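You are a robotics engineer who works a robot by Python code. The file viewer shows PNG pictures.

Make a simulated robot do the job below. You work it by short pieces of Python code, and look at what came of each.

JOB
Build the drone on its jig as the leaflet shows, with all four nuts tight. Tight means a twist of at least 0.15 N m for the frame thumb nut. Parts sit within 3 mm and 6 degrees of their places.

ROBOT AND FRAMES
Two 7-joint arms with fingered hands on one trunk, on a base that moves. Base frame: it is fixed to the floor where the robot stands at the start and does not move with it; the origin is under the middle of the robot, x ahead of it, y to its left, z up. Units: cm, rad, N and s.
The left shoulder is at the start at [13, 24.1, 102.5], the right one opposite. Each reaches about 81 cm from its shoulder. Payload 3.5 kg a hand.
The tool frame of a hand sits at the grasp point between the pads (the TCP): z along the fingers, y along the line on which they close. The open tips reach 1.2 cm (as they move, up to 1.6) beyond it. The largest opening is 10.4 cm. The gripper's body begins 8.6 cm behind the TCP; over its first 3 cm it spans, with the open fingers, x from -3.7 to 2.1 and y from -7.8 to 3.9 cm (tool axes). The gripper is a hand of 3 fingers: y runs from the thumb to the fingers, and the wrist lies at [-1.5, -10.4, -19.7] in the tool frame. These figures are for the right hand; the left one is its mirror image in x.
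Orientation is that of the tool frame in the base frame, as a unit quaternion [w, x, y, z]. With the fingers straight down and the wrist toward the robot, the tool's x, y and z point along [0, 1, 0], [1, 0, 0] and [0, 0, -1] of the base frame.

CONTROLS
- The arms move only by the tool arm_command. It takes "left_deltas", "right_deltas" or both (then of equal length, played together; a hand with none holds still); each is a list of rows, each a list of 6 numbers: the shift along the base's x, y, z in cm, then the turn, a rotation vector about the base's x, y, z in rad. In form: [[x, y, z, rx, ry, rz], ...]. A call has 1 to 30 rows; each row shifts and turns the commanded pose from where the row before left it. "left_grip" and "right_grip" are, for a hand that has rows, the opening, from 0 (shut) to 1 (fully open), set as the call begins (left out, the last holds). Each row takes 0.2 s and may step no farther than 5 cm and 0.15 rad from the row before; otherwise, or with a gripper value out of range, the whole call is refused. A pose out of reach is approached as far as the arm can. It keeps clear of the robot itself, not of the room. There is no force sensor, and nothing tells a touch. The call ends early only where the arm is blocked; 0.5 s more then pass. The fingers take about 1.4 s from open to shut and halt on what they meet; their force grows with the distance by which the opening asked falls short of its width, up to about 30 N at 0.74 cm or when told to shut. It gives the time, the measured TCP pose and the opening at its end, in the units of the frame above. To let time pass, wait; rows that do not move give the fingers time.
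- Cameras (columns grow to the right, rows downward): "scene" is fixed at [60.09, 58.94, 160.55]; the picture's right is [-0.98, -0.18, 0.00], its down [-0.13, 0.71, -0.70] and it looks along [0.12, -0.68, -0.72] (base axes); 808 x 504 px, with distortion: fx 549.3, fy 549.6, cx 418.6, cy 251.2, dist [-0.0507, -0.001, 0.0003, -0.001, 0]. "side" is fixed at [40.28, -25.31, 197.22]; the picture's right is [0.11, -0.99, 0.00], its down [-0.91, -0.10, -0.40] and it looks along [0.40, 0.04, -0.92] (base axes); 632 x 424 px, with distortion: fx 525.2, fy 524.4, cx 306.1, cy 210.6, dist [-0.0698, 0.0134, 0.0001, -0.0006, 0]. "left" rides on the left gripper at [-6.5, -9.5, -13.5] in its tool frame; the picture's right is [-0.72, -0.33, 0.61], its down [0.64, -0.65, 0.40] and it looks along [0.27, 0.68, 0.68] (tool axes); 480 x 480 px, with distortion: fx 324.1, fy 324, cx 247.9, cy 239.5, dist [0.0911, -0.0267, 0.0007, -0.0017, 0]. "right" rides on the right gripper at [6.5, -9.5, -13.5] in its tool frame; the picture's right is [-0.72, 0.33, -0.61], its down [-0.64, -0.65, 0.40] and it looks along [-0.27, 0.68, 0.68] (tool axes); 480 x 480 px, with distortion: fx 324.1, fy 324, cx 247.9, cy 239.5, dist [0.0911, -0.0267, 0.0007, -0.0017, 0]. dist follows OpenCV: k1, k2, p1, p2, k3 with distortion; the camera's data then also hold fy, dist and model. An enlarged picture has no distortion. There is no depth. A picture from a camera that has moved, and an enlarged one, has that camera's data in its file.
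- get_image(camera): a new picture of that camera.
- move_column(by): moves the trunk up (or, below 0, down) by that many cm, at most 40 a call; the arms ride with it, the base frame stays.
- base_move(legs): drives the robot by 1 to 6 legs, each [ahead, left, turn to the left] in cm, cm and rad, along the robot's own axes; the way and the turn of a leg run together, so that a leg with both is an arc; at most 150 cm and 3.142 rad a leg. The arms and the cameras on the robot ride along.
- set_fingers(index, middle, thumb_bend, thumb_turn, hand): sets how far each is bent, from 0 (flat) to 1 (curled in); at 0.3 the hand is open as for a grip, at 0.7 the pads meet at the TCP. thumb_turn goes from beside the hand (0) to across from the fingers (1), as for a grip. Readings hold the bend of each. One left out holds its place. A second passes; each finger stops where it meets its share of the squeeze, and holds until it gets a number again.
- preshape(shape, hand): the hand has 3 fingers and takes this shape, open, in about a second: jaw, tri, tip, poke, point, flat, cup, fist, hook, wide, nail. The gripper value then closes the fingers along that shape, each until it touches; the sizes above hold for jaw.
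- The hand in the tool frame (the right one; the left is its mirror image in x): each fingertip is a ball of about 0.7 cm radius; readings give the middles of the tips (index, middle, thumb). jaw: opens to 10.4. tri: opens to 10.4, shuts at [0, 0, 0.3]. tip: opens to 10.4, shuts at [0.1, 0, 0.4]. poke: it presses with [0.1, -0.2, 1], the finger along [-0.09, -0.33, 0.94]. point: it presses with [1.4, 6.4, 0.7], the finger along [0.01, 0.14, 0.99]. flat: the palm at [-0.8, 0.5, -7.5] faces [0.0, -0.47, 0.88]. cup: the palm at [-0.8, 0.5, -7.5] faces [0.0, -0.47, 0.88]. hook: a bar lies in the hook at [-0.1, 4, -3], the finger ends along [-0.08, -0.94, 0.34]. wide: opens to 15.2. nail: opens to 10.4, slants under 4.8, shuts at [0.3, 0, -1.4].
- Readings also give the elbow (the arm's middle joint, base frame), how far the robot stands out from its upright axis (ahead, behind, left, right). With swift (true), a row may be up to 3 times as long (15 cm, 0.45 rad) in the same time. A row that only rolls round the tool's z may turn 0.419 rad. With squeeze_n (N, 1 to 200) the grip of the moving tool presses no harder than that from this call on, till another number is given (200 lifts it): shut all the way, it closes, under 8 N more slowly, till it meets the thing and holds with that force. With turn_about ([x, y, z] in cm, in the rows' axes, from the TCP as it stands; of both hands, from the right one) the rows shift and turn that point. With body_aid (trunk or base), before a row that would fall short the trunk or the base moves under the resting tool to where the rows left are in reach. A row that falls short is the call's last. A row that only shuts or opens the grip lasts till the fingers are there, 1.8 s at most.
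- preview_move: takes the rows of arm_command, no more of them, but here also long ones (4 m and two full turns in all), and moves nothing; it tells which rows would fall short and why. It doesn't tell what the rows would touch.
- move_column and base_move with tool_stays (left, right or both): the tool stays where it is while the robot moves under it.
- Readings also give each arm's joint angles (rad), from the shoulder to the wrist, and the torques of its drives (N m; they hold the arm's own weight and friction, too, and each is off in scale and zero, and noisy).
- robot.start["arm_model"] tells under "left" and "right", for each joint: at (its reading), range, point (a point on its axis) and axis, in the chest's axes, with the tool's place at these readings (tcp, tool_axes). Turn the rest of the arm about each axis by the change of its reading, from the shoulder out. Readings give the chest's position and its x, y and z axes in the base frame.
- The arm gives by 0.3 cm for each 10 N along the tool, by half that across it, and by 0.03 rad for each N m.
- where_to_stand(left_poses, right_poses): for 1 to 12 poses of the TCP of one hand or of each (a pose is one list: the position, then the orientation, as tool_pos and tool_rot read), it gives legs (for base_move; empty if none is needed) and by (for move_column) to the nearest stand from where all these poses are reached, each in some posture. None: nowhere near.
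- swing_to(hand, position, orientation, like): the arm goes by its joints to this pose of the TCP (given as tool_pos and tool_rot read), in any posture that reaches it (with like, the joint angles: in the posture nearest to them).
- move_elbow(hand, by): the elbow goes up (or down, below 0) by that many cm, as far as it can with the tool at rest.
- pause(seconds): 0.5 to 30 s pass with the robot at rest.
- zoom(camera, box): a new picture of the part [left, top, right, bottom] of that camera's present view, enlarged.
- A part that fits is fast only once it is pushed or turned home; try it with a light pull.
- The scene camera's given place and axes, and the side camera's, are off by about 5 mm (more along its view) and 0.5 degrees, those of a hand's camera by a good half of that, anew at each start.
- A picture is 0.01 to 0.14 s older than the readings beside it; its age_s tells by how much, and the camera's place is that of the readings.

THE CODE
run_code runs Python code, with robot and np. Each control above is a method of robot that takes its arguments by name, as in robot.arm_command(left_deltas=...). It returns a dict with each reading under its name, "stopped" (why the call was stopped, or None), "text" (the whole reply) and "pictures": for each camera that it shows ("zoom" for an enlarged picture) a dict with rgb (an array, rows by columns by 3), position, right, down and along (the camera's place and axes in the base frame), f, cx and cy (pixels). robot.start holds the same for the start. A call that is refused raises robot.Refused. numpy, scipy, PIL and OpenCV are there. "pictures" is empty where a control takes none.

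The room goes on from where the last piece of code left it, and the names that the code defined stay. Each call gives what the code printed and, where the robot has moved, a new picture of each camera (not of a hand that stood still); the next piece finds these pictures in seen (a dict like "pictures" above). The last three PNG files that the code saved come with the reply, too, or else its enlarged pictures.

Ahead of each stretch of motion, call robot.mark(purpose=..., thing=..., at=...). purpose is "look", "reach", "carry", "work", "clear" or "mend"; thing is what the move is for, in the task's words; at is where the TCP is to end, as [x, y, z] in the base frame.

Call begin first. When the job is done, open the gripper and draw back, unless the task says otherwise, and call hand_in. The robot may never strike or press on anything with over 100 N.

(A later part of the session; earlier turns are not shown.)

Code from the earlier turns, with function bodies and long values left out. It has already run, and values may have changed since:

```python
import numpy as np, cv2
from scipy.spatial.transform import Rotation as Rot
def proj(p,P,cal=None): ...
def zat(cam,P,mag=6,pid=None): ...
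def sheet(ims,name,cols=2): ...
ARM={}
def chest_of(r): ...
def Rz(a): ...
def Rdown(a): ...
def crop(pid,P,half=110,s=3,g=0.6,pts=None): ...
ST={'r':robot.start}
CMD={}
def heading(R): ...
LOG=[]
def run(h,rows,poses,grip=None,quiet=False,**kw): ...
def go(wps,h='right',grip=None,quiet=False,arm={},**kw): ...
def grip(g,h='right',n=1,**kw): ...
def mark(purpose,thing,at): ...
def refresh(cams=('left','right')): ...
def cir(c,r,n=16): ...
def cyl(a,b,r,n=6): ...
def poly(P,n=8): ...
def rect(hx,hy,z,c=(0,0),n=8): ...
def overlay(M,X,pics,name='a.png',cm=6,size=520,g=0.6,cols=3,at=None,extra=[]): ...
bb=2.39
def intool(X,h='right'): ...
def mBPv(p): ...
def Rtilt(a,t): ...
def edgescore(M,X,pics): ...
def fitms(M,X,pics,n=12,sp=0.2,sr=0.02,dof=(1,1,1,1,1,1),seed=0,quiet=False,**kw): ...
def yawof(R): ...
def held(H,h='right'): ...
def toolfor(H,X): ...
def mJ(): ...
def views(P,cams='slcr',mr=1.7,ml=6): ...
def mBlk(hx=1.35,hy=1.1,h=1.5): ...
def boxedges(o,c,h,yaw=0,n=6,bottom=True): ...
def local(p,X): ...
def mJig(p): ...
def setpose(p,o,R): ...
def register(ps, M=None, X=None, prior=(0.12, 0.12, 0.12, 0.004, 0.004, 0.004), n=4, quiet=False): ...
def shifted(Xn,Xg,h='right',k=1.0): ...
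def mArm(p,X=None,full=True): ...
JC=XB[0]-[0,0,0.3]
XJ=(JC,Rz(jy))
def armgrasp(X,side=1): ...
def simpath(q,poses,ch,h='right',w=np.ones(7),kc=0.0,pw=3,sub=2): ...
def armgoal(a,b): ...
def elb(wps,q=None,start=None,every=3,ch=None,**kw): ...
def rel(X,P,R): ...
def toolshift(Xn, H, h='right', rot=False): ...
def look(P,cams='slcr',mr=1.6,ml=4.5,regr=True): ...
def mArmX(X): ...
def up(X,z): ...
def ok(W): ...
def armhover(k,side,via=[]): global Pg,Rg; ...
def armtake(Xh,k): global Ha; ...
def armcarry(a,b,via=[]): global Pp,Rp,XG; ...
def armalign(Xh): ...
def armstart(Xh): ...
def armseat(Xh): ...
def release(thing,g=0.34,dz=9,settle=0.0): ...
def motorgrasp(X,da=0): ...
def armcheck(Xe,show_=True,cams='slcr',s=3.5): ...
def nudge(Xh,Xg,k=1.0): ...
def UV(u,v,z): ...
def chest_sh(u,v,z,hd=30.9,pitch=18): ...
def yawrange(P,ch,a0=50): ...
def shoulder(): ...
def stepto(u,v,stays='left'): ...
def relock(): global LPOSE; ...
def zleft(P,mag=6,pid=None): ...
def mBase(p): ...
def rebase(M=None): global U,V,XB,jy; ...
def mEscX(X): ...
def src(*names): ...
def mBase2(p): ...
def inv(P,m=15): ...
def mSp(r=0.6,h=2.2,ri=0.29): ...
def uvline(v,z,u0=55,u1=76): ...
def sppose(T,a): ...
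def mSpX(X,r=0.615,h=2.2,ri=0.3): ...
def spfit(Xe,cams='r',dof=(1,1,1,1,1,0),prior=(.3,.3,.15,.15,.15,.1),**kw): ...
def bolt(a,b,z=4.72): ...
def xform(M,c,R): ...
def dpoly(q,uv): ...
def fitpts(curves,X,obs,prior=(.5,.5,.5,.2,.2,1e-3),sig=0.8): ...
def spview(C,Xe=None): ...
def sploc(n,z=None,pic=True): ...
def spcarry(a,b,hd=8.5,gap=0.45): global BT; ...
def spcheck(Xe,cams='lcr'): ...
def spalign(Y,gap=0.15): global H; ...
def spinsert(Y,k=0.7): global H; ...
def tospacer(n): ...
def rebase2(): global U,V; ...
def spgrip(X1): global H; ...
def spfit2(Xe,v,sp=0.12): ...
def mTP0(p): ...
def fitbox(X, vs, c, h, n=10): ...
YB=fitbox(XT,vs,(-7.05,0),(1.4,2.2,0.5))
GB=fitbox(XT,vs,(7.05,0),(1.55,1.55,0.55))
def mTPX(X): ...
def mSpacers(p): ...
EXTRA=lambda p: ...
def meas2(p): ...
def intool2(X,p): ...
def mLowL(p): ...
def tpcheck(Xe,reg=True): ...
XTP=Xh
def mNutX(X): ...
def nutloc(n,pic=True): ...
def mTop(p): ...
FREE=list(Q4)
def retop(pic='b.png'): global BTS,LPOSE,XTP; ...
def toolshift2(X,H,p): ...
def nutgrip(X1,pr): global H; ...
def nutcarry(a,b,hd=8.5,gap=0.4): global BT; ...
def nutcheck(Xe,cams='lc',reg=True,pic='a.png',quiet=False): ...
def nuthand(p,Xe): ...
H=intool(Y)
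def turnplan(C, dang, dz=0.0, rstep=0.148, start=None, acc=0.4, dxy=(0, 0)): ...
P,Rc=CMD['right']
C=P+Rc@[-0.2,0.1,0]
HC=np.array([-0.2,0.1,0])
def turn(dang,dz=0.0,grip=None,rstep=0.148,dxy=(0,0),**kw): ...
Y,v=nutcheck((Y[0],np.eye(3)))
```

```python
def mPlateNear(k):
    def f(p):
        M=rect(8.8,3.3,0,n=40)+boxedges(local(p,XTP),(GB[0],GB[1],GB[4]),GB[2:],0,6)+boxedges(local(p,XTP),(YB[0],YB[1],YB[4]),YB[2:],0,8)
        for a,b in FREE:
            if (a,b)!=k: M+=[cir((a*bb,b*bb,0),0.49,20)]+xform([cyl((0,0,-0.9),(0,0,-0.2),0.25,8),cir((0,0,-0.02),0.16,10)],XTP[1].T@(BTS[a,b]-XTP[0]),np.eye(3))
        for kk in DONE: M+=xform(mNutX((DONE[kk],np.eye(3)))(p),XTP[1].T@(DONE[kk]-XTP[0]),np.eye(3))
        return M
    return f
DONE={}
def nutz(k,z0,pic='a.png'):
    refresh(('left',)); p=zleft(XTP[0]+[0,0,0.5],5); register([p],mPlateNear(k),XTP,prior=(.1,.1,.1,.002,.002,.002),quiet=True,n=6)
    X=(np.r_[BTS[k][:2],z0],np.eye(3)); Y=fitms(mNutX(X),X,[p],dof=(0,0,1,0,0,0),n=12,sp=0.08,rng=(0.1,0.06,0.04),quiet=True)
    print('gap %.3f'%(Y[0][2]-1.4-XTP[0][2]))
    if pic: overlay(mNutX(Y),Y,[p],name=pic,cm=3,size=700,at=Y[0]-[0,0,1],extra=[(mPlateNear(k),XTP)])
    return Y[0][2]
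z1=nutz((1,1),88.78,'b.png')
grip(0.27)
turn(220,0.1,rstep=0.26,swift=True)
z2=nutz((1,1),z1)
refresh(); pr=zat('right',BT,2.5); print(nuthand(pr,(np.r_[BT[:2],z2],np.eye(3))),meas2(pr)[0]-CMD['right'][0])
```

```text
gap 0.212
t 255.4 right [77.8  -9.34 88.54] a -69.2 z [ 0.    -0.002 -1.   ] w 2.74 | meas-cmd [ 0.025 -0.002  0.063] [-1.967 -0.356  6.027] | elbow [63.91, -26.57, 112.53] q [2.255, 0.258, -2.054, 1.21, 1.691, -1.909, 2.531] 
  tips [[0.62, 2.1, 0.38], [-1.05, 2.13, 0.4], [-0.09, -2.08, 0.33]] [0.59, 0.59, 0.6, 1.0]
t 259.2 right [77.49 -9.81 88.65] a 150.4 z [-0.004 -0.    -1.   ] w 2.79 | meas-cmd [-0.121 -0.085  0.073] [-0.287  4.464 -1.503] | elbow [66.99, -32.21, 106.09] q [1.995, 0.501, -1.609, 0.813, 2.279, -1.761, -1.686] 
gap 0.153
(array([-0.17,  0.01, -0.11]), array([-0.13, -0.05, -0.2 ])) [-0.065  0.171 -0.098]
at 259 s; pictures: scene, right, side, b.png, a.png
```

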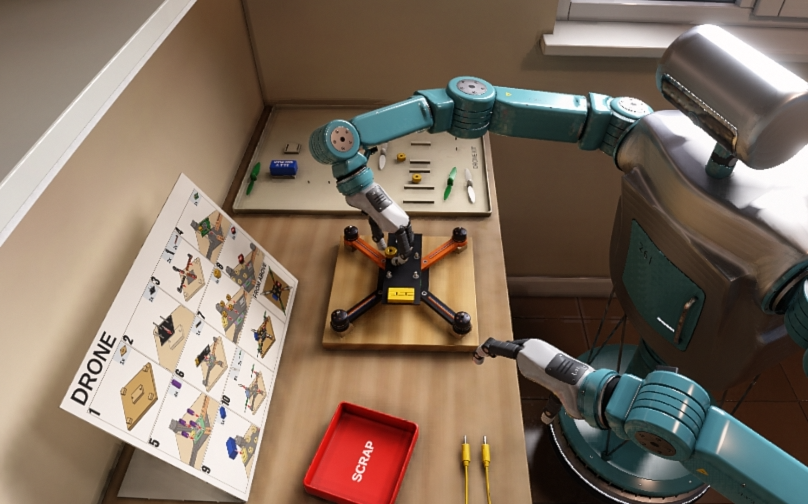

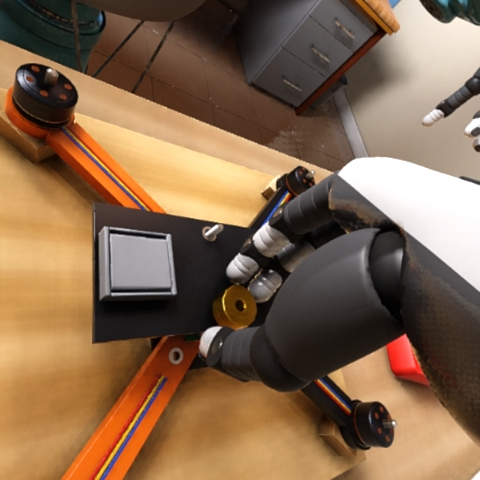

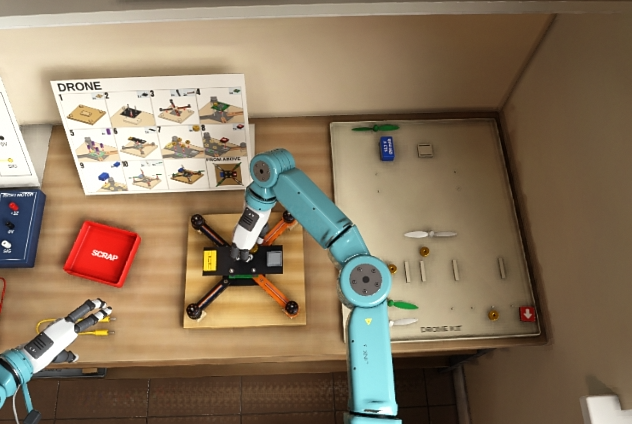

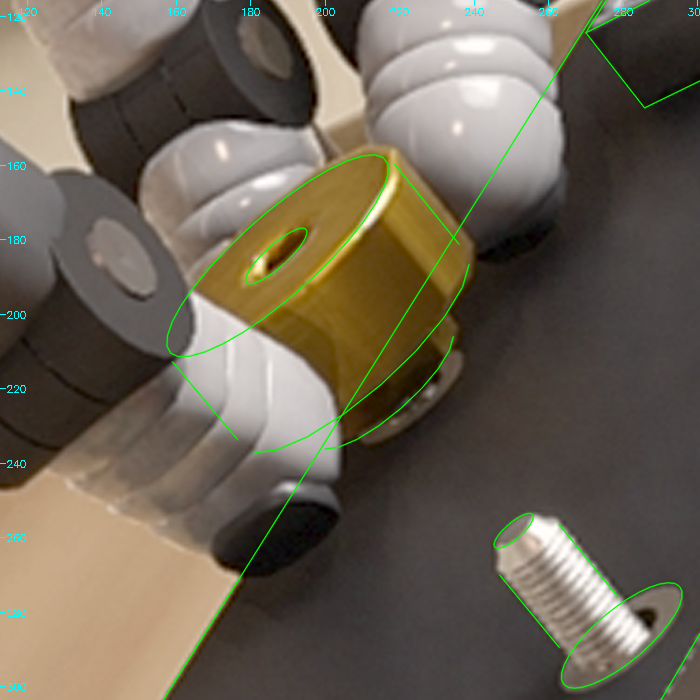

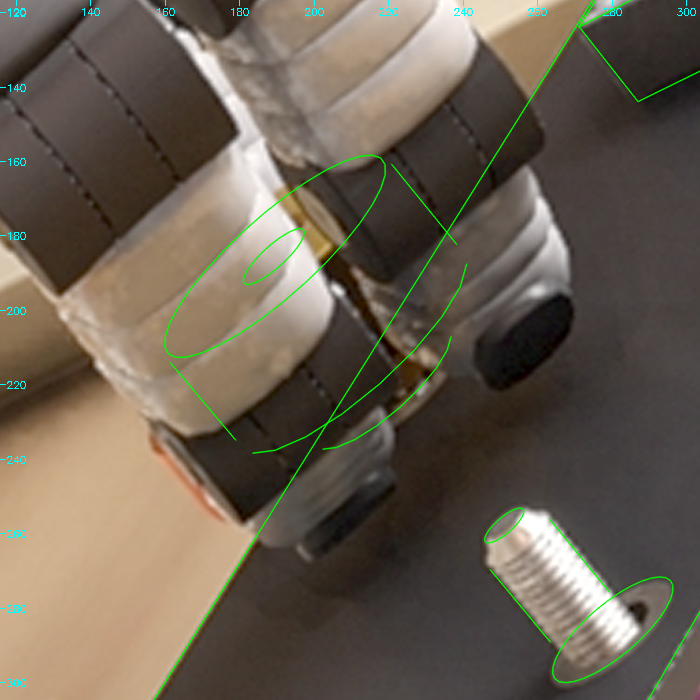

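```python
grip(0.1,squeeze_n=14); refresh(); pa=zat('right',BT,3.5)
turn(-220,-0.12)
z2=nutz((1,1),z1,'b.png'); refresh(); pb=zat('right',BT,3.5)
N=np.r_[BT[:2],z2]; sheet([crop(p,N,100,3.5,0.7) for p in (pa,pb)],'a.png'); print(meas2(pb)[0]-CMD['right'][0],ST['r']['right_joint torques'],ST['r']['right_fingertips'])
```

```text
t 260.5 right [77.51 -9.81 88.6 ] a 150.4 z [-0.004 -0.    -1.   ] w 1.5 | meas-cmd [-0.101 -0.085  0.023] [-0.287  4.464 -1.503] | elbow [67.01, -32.49, 105.85] q [1.993, 0.501, -1.609, 0.81, 2.279, -1.763, -1.686] 
  tips [[0.72, 1.42, 0.41], [-1.04, 1.33, 0.26], [0.1, -1.52, 0.31]] [0.65, 0.66, 0.64, 1.0]
t 266.3 right [77.65 -9.36 88.59] a -69.3 z [ 0.004  0.003 -1.   ] w 1.5 | meas-cmd [-0.125 -0.022  0.133] [ 2.679 -3.579  4.06 ] | elbow [63.65, -26.27, 113.09] q [2.271, 0.255, -2.082, 1.213, 1.714, -1.89, 2.529] 
gap 0.189
[-0.079 -0.027  0.068] [15.27, 0.13, 4.65, -2.18, -0.25, -0.31, 0.05] [[0.63, 1.39, 0.39], [-1.04, 1.24, 0.43], [0.11, -1.56, 0.2]]
at 266 s; pictures: scene, right, side, b.png, a.png
```

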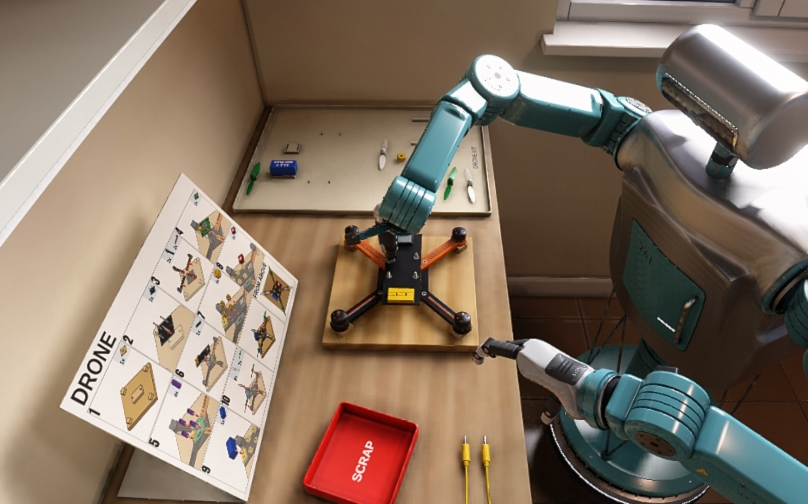

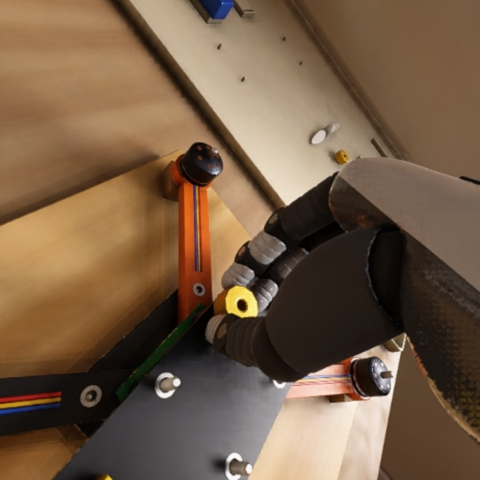

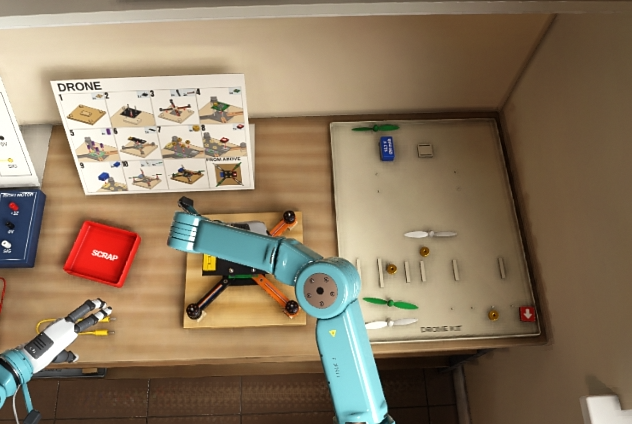

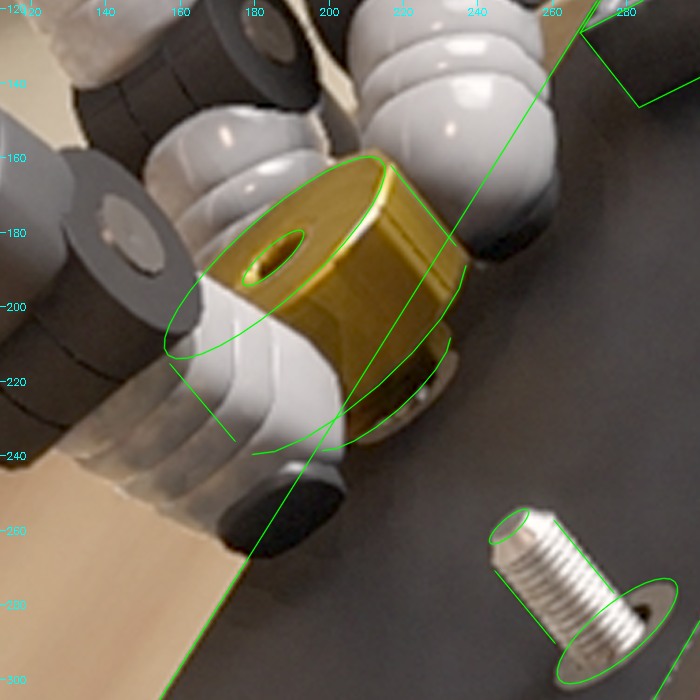

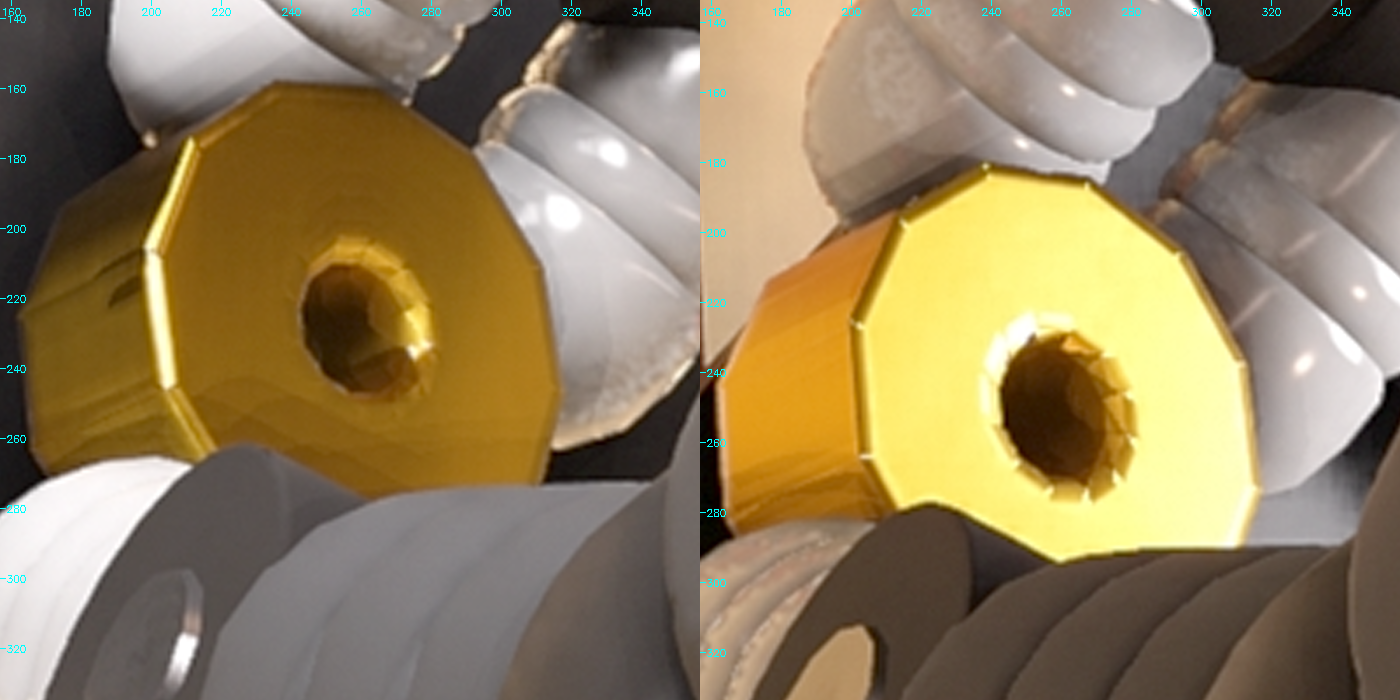

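```python
TH=np.array([0,-5.95,0.2])
def thumbpose(Cn,ang,rad,a): R=Rdown(a); return Cn+rad*np.array([np.cos(np.radians(ang)),np.sin(np.radians(ang)),0])-R@TH,R
P,Rc=CMD['right']; Cn=np.r_[BT[:2]+[-0.12,0.03],z2-0.5+0.03]
print('nut in commanded frame by the grip',P+Rc@[-0.25,0.05,0.25],Cn)
go([(P+[0,0,1.5],None)],grip=0.27,step=1.5)
Ps,Rs=thumbpose(Cn,188.5,2.2,8.5)
W=[(Ps+[0,0,1.6],Rs),(Ps,Rs)]
if ok(W): go(W,grip=1.0,blend=1.0,rstep=0.148)
refresh(); vs=views(Cn,'slcr',mr=2); N=(np.r_[BT[:2],z2],np.eye(3)); c,R=meas2(vs[3]); T=c+R@TH; print(T-N[0],c-CMD['right'][0],ST['r']['right_fingertips'])
overlay(mNutX(N),N,vs,cm=4,size=600,cols=2,extra=[([cir((0,0,0),0.7)],(T,np.eye(3)))])
```

```text
nut in commanded frame by the grip [77.558 -9.473 88.207] [77.618 -9.549 88.268]
t 267.3 right [77.6  -9.3  90.18] a -69.2 z [ 0.002  0.002 -1.   ] w 2.66 | meas-cmd [-0.175  0.038  0.223] [ 2.323 -1.611  6.027] | elbow [63.63, -26.37, 113.5] q [2.293, 0.25, -2.068, 1.194, 1.719, -1.918, 2.506] 
13 rows: every row is in reach
elbow min z 106 max u 49 end [ 67. -40. 106.] min margins [0.7  0.67 0.53 0.8  1.19 0.08 0.52] q end [ 2.03  0.74 -1.6   1.71  1.06 -1.49  1.38]
t 270.2 right [81.3  -8.9  88.72] a 8.8 z [ 0.002 -0.001 -1.   ] w 9.9 | meas-cmd [-0.027  0.095  0.252] [-1.306 -1.515  4.54 ] | elbow [65.15, -38.55, 113.73] q [2.391, 0.66, -2.082, 1.717, 1.279, -1.23, 1.489] 
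[-2.187 -0.147 -0.284] [0.107 0.155 0.193] [[0.69, 5.85, 0.32], [-1.08, 5.84, 0.33], [-0.01, -5.92, 0.19]]
at 270 s; pictures: scene, right, side, a.png
```

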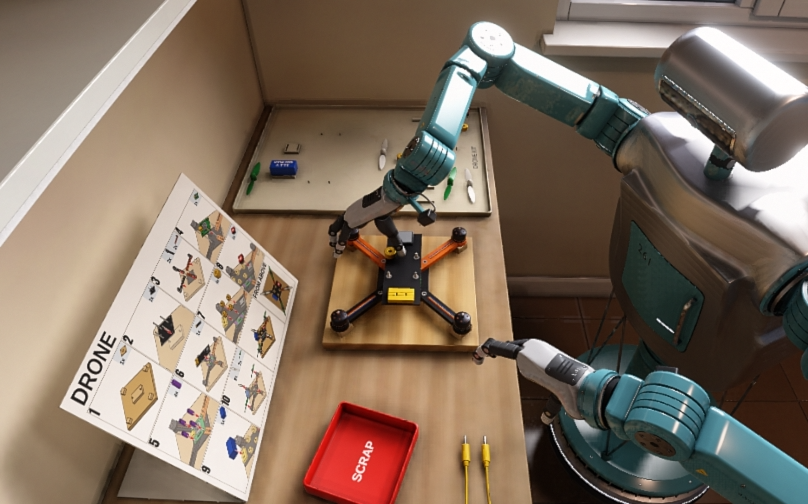

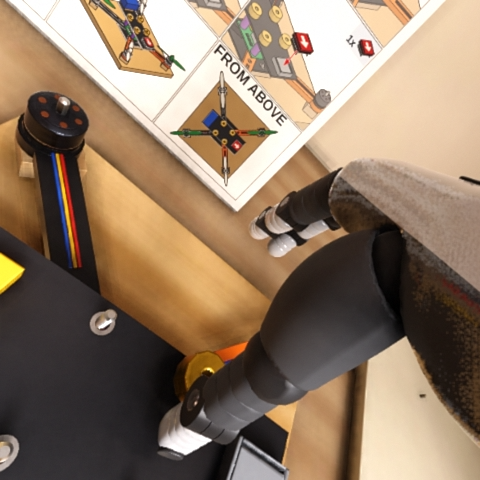

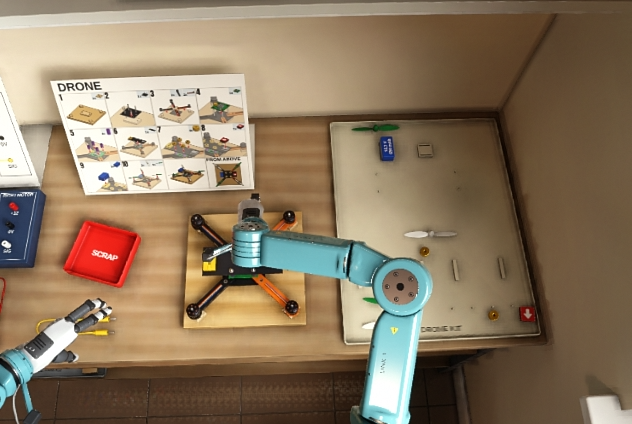

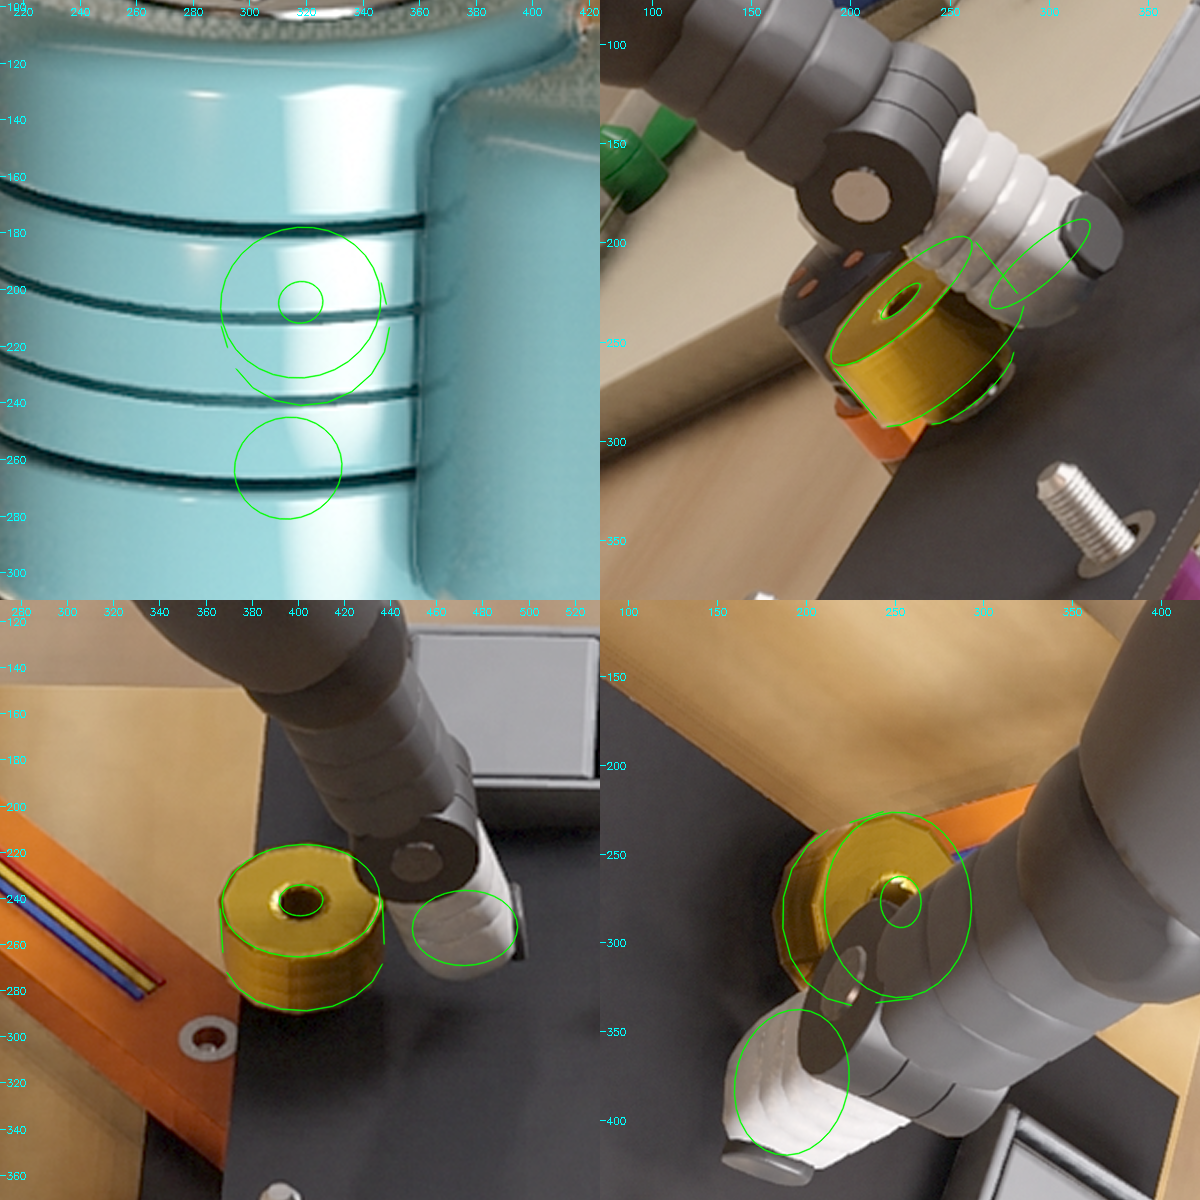

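```python
TH=np.array([0,-5.2,0.3])
def orbit(Cn,a=8.5,n=30,turns=3,rad=1.68,r0=2.2,ang0=None,grip=None,dz=-0.15):
    ang0=a+180 if ang0 is None else ang0; poses=[CMD['right']]
    for i in range(1,n+1):
        r=rad+(r0-rad)*max(0,1-i/2,1-(n-i)/2); poses.append(thumbpose(Cn+[0,0,dz*i/n],ang0-360*turns*i/n,r,a))
    rows=[[float(x) for x in np.r_[poses[i+1][0]-poses[i][0],Rot.from_matrix(poses[i+1][1]@poses[i][1].T).as_rotvec()]] for i in range(n)]
    return run('right',rows,poses,grip)
Cn=np.r_[BT[:2]-[0.15,0.08],z2-0.55]
orbit(Cn,grip=0.855)
z3=nutz((1,1),z2-0.1,'b.png')
refresh(); vs=views(Cn,'lc',mr=2); N=(np.r_[BT[:2],z3],np.eye(3)); print(ST['r']['right_fingertips'])
overlay(mNutX(N),N,vs,cm=4,size=700,cols=2,extra=[(mTPX(XTP),XTP)])
```

```text
t 276.7 right [80.3  -9.1  88.66] a 8.6 z [ 0.002 -0.001 -1.   ] w 8.81 | meas-cmd [-0.255  0.116  0.322] [-1.306 -1.515  1.719] | elbow [65.08, -39.25, 114.07] q [2.398, 0.668, -2.086, 1.763, 1.269, -1.241, 1.524] 
gap 0.151
[[0.55, 5.07, 0.41], [-1.13, 5.13, 0.42], [0.0, -5.24, 0.31]]
at 277 s; pictures: scene, right, side, b.png, a.png
```

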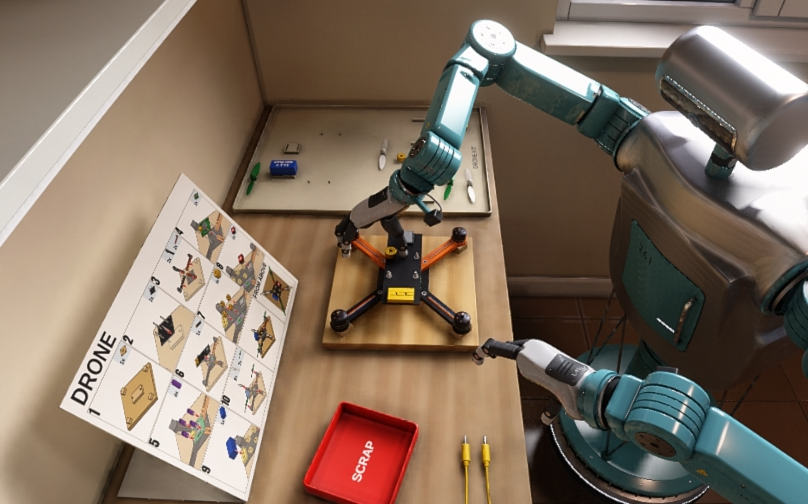

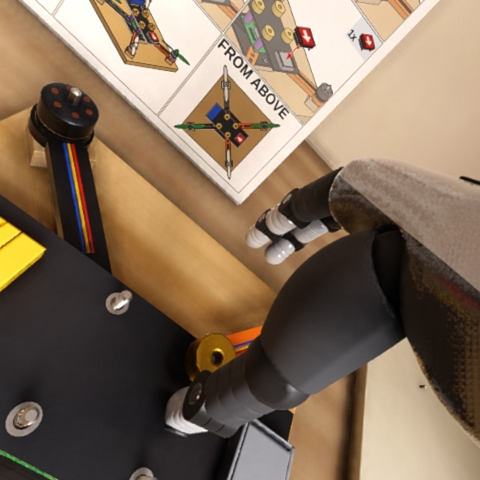

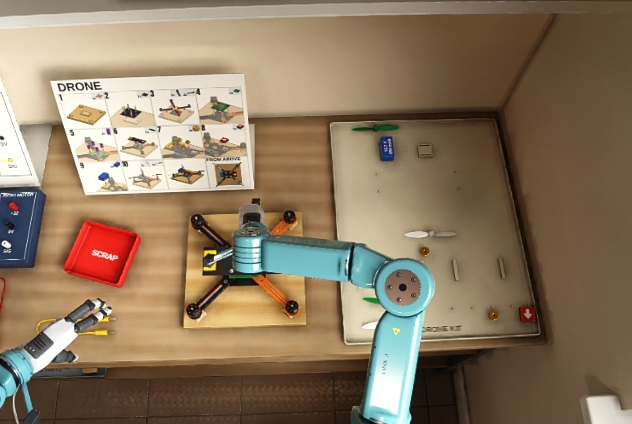

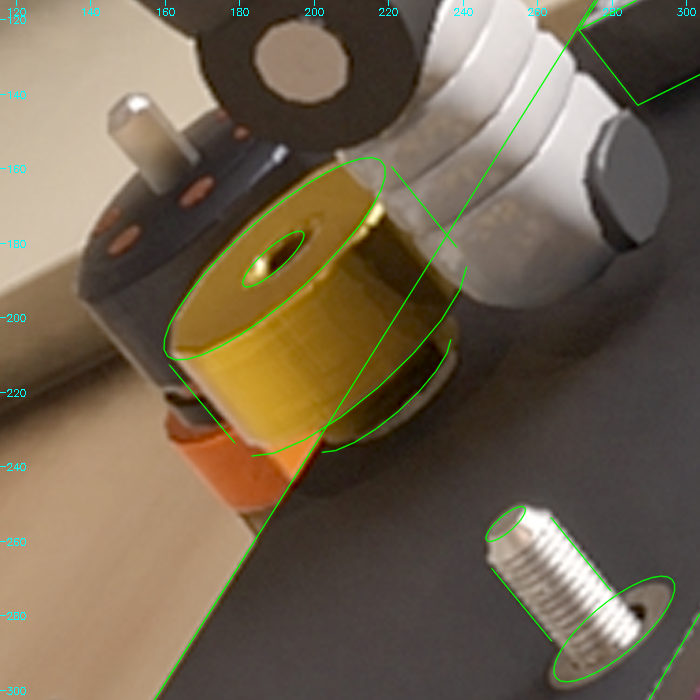

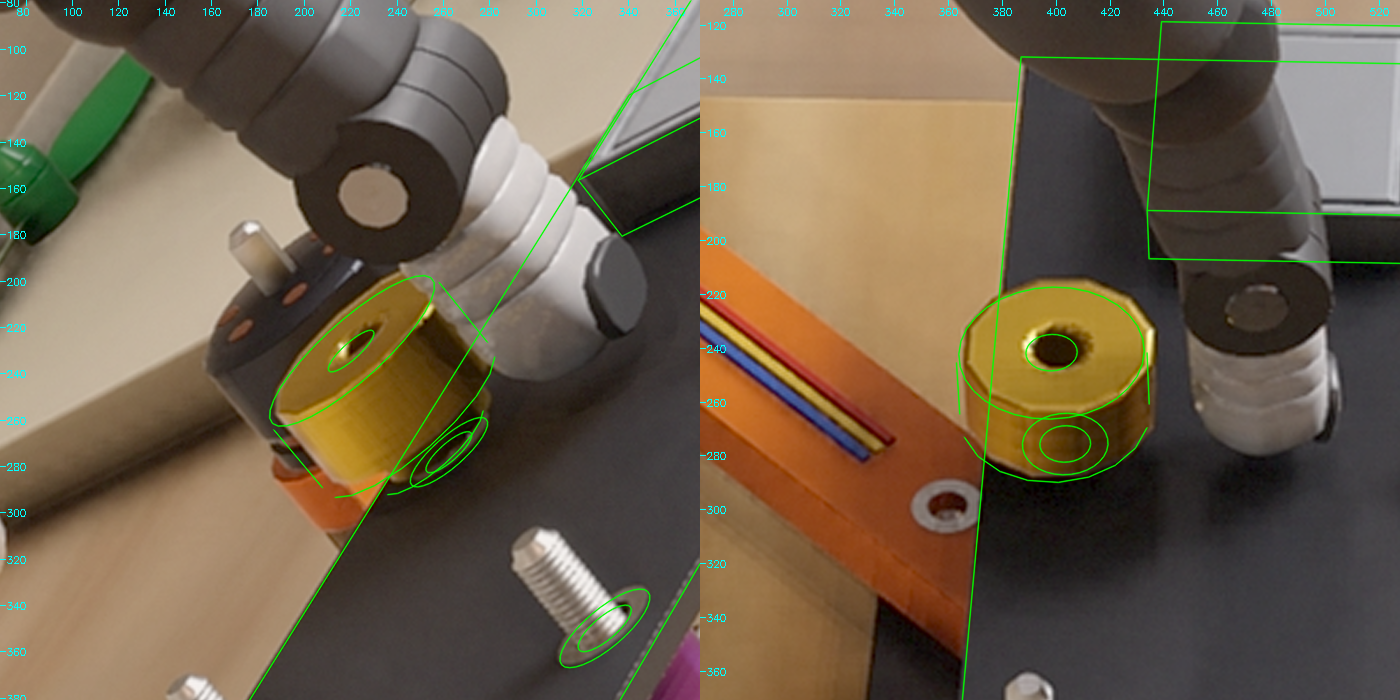

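```python
def jigcheck():
    vs=[zat('side',JC,2.5),zat('scene',JC,3)]
    Y=fitms(mJig,XJ,vs,dof=(1,1,0,0,0,1),n=6,sp=0.1,sr=0.004,quiet=True); print('jig',Y[0]-XJ[0],round(yawof(Y[1])-yawof(XJ[1]),2)); return Y
Yj=jigcheck()
if np.linalg.norm(Yj[0]-XJ[0])<0.2:
    orbit(Cn+[0,0,-0.25],rad=1.46,dz=-0.08)
    z3=nutz((1,1),z2-0.1,'b.png'); jigcheck()
    refresh(); vs=views(Cn,'lc',mr=2); N=(np.r_[BT[:2],z3],np.eye(3)); print(ST['r']['right_fingertips'])
    overlay(mNutX(N),N,vs,cm=4,size=700,cols=2,extra=[(mTPX(XTP),XTP)])
```

```text
jig [-0.195 -0.037  0.   ] -0.04
t 283.2 right [80.47 -9.16 88.6 ] a 8.6 z [ 0.002 -0.001 -1.   ] w 8.83 | meas-cmd [-0.085  0.056  0.442] [-1.306 -1.515  1.719] | elbow [65.25, -39.01, 113.72] q [2.375, 0.674, -2.073, 1.754, 1.255, -1.243, 1.518] 
gap 0.124
jig [-0.172 -0.018  0.   ] -0.06
[[0.55, 5.07, 0.41], [-1.13, 5.13, 0.42], [0.0, -5.3, 0.3]]
at 283 s; pictures: scene, side, b.png, a.png
```

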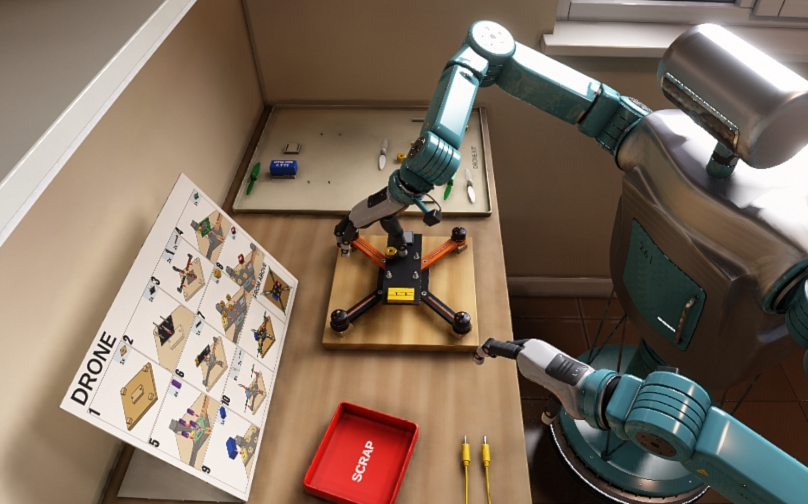

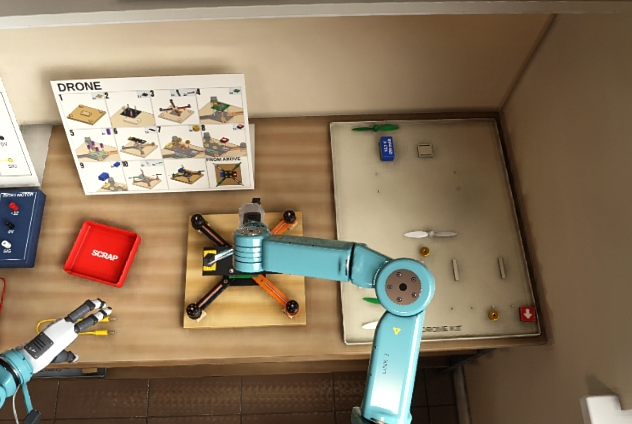

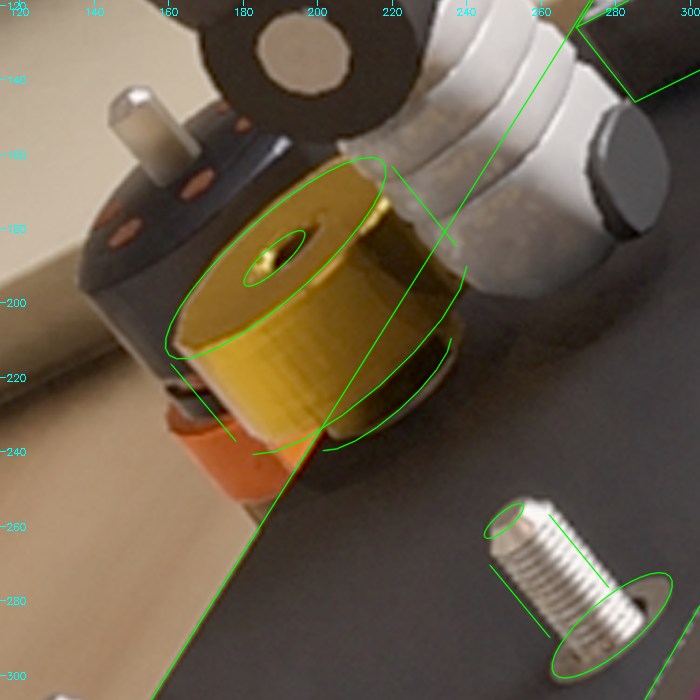

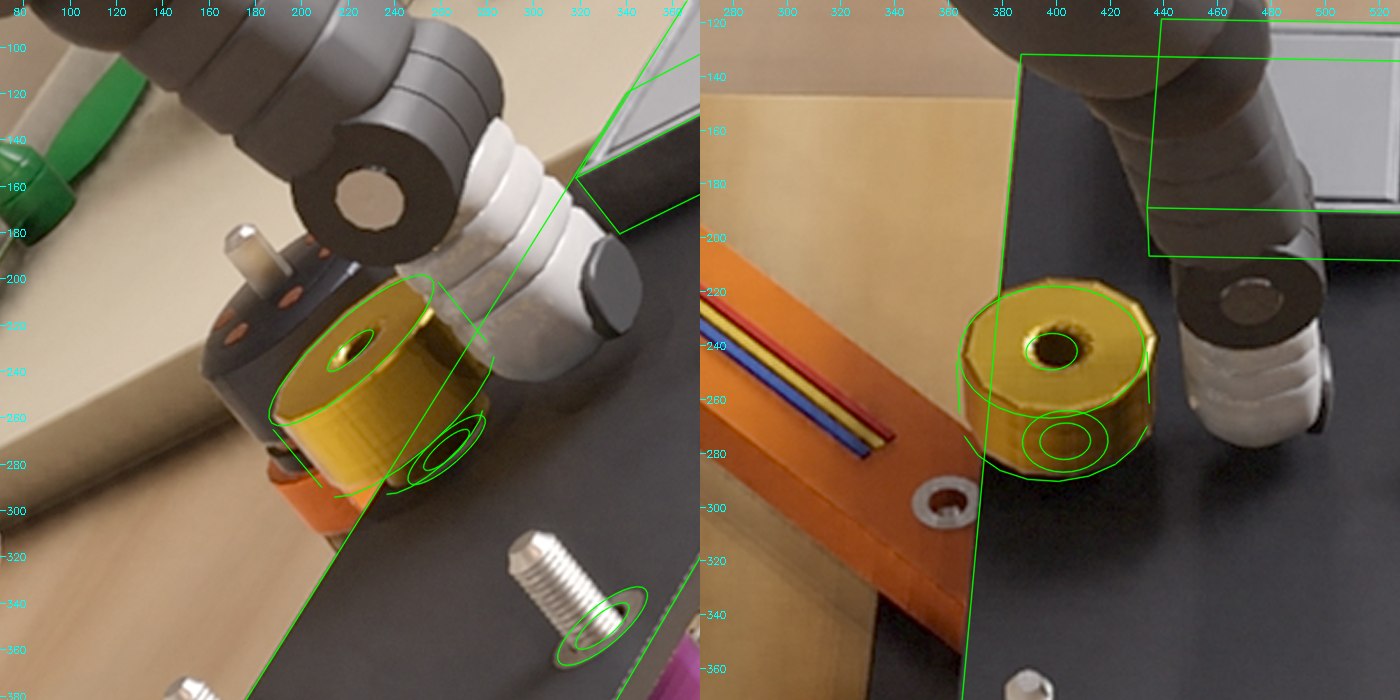

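```python
def m12(R=1.09):
    th=np.arange(12)*np.pi/6; P=np.c_[R*np.cos(th),R*np.sin(th),0*th]; return poly(P,5)
def phase(p,N):
    X=fitms(mNutX((N,np.eye(3))),(N,np.eye(3)),[p],dof=(1,1,0,0,0,0),n=8,sp=0.1,quiet=True)
    # radius of the top's rim against angle
    th=np.radians(np.arange(0,360,2.)); rs=np.arange(0.9,1.22,0.005)
    Pp=X[0]+np.stack([np.outer(np.cos(th),rs),np.outer(np.sin(th),rs),np.zeros((len(th),len(rs)))-0.01],-1); uv=proj(p,Pp.reshape(-1,3)).astype(np.float32).reshape(len(th),len(rs),2)
    im=cv2.remap(p['_f'],uv[...,0],uv[...,1],cv2.INTER_LINEAR); g=np.zeros(im.shape[:2]); g[:,3:-3]=np.linalg.norm(im[:,6:]-im[:,:-6],axis=2); g=g/(g.max(1,keepdims=True)+0.03)
    best=(-1,)
    for ph in np.arange(0,30,1.):
        sh=np.cos(np.pi/12)/np.cos((th-np.radians(ph))%(np.pi/6)-np.pi/12)
        for R in np.arange(1.04,1.13,0.01):
            for dx in(-.02,-.01,0,.01,.02):
                for dy in(-.02,-.01,0,.01,.02):
                    i=np.clip(np.round((R*sh+dx*np.cos(th)+dy*np.sin(th)-0.9)/0.005).astype(int),0,len(rs)-1); s=g[np.arange(len(th)),i].mean()
                    if s>best[0]: best=(s,ph,R,dx,dy)
    Y=(X[0]+[best[3],best[4],0],Rz(best[1])); return best[1],Y
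def gripped(N,a):
    R=Rdown(a); return N+[-0.14,0.03,0.05]-R@np.array([-0.22,0.07,-0.17]),R
def nutphase(N,keep=[]):
    refresh(); p=zat('right',N,4); ph,Y=phase(p,N); a=heading(meas2(p)[1]); print('  a %.1f phase %.0f in-hand %.1f'%(a,ph,(ph-a)%30),'tool',intool2(Y,p)[0]); IMS.append(overlay(m12(),Y,[p],name=None,cm=1.5,size=450,g=0.7)[0]); return ph,a
N=np.r_[BT[:2]+[-0.06,-0.02],z3]
P,Rc=CMD['right']; Pg,Rg=gripped(N,150)
W=[(P-2.0*Rc[:,1]+[0,0,1.6],15),(gripped(N,70)[0]+[0,0,1.6],70),(Pg+[0,0,1.3],140),(Pg,Rg)]
IMS=[]
if ok(W):
    go(W,grip=0.28,rstep=0.148,blend=1.0); grip(0.1,squeeze_n=16); nutphase(N)
    turn(-75,-0.02); nutphase(N); sheet(IMS,'a.png',4)
```

```text
21 rows: every row is in reach
elbow min z 102 max u 55 end [ 67. -32. 102.] min margins [0.61 0.87 0.54 0.65 0.91 0.08 1.43] q end [ 1.78  0.47 -1.06  0.84  1.86 -1.93 -1.57]
t 287.3 right [77.28 -9.66 88.81] a 150.3 z [-0.006 -0.001 -1.   ] w 2.91 | meas-cmd [-0.209  0.135  0.257] [-1.268  6.195  4.489] | elbow [66.85, -32.87, 105.54] q [1.988, 0.511, -1.593, 0.827, 2.271, -1.761, -1.672] 
t 288.6 right [77.32 -9.7  88.76] a 150.0 z [-0.006 -0.001 -1.   ] w 1.59 | meas-cmd [-0.169  0.095  0.207] [-1.268  6.196  0.025] | elbow [66.85, -32.87, 105.54] q [1.988, 0.513, -1.593, 0.829, 2.269, -1.759, -1.669] 
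  tips [[0.59, 1.29, 0.24], [-1.14, 1.43, 0.47], [0.09, -1.48, 0.28]] [0.66, 0.65, 0.64, 1.0]
  a 149.9 phase 15 in-hand 15.1 tool [-0.35  -0.032  0.001]
t 291.2 right [77.08 -9.58 88.85] a 75.2 z [ 0.     0.002 -1.   ] w 1.49 | meas-cmd [-0.203  0.036  0.317] [ 1.982 -0.261  3.17 ] | elbow [65.09, -45.81, 109.46] q [2.248, 0.925, -1.904, 1.702, 1.819, -0.866, -0.058] 
  a 75.1 phase 9 in-hand 23.9 tool [-0.486  0.031  0.178]
at 291 s; pictures: scene, right, side, a.png
```

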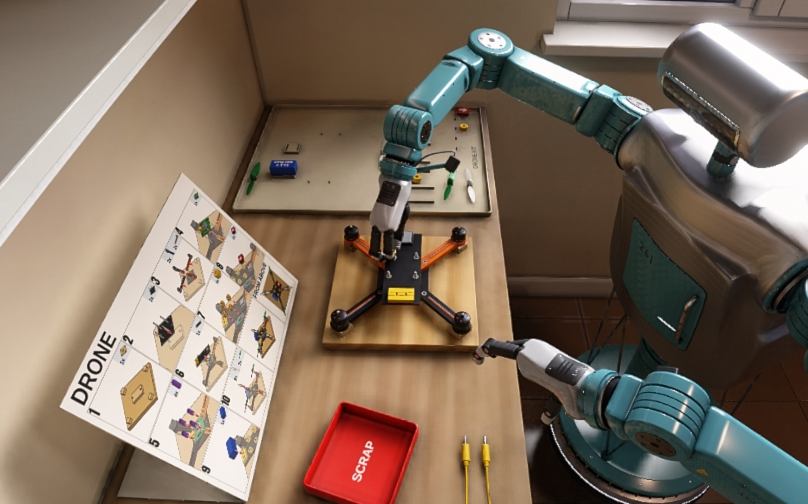

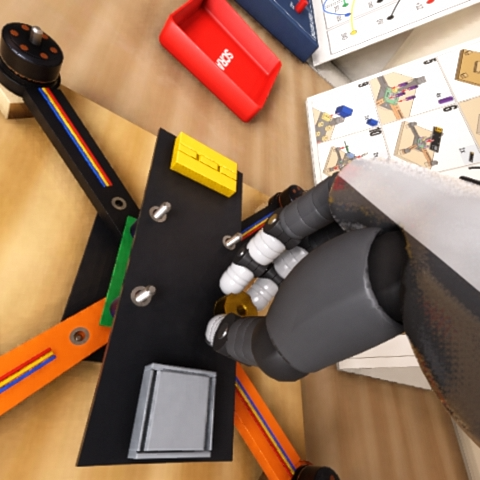

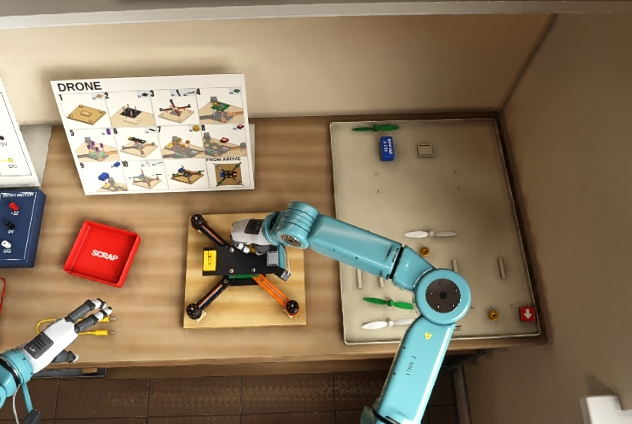

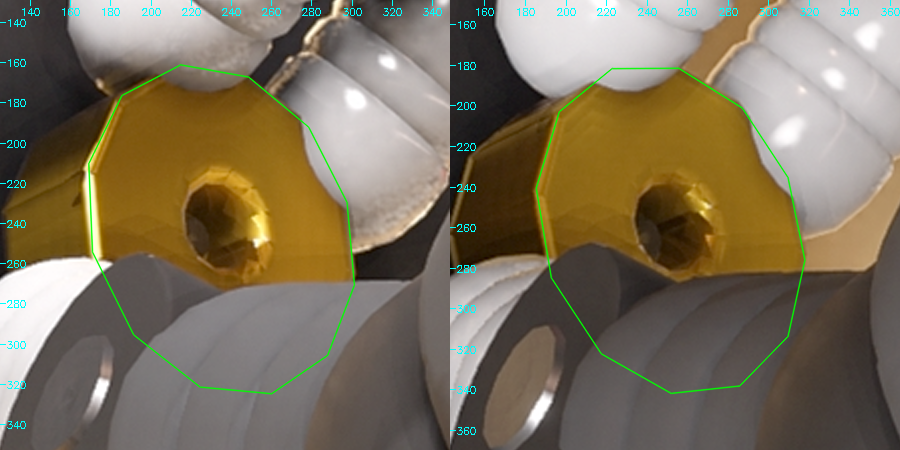

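```python
turn(-15,-0.3); nutphase(N); sheet(IMS,'a.png',4); z3=nutz((1,1),z3,'b.png'); print(ST['r']['right_joint torques'],[l['right_joint torques'] for l in LOG[-4:]])
```

```text
t 292.3 right [77.06 -9.47 88.79] a 60.2 z [ 0.003  0.005 -1.   ] w 1.52 | meas-cmd [-0.219  0.088  0.557] [ 5.28  -3.486  3.554] | elbow [64.56, -45.75, 110.39] q [2.309, 0.923, -1.969, 1.808, 1.564, -0.852, 0.41] 
  a 60.1 phase 25 in-hand 24.9 tool [-0.485 -0.007  0.041]
gap 0.117
[10.99, -1.16, 4.43, -1.81, -0.51, -0.23, -0.08] [[15.42, 0.72, 4.17, 0.32, 0.5, -0.07, 0.04], [15.58, 0.0, 4.76, 0.36, 0.81, -0.1, 0.08], [12.01, -1.23, 6.2, -1.54, 0.07, 0.34, -0.03], [10.99, -1.16, 4.43, -1.81, -0.51, -0.23, -0.08]]
at 292 s; pictures: scene, right, side, a.png, b.png
```

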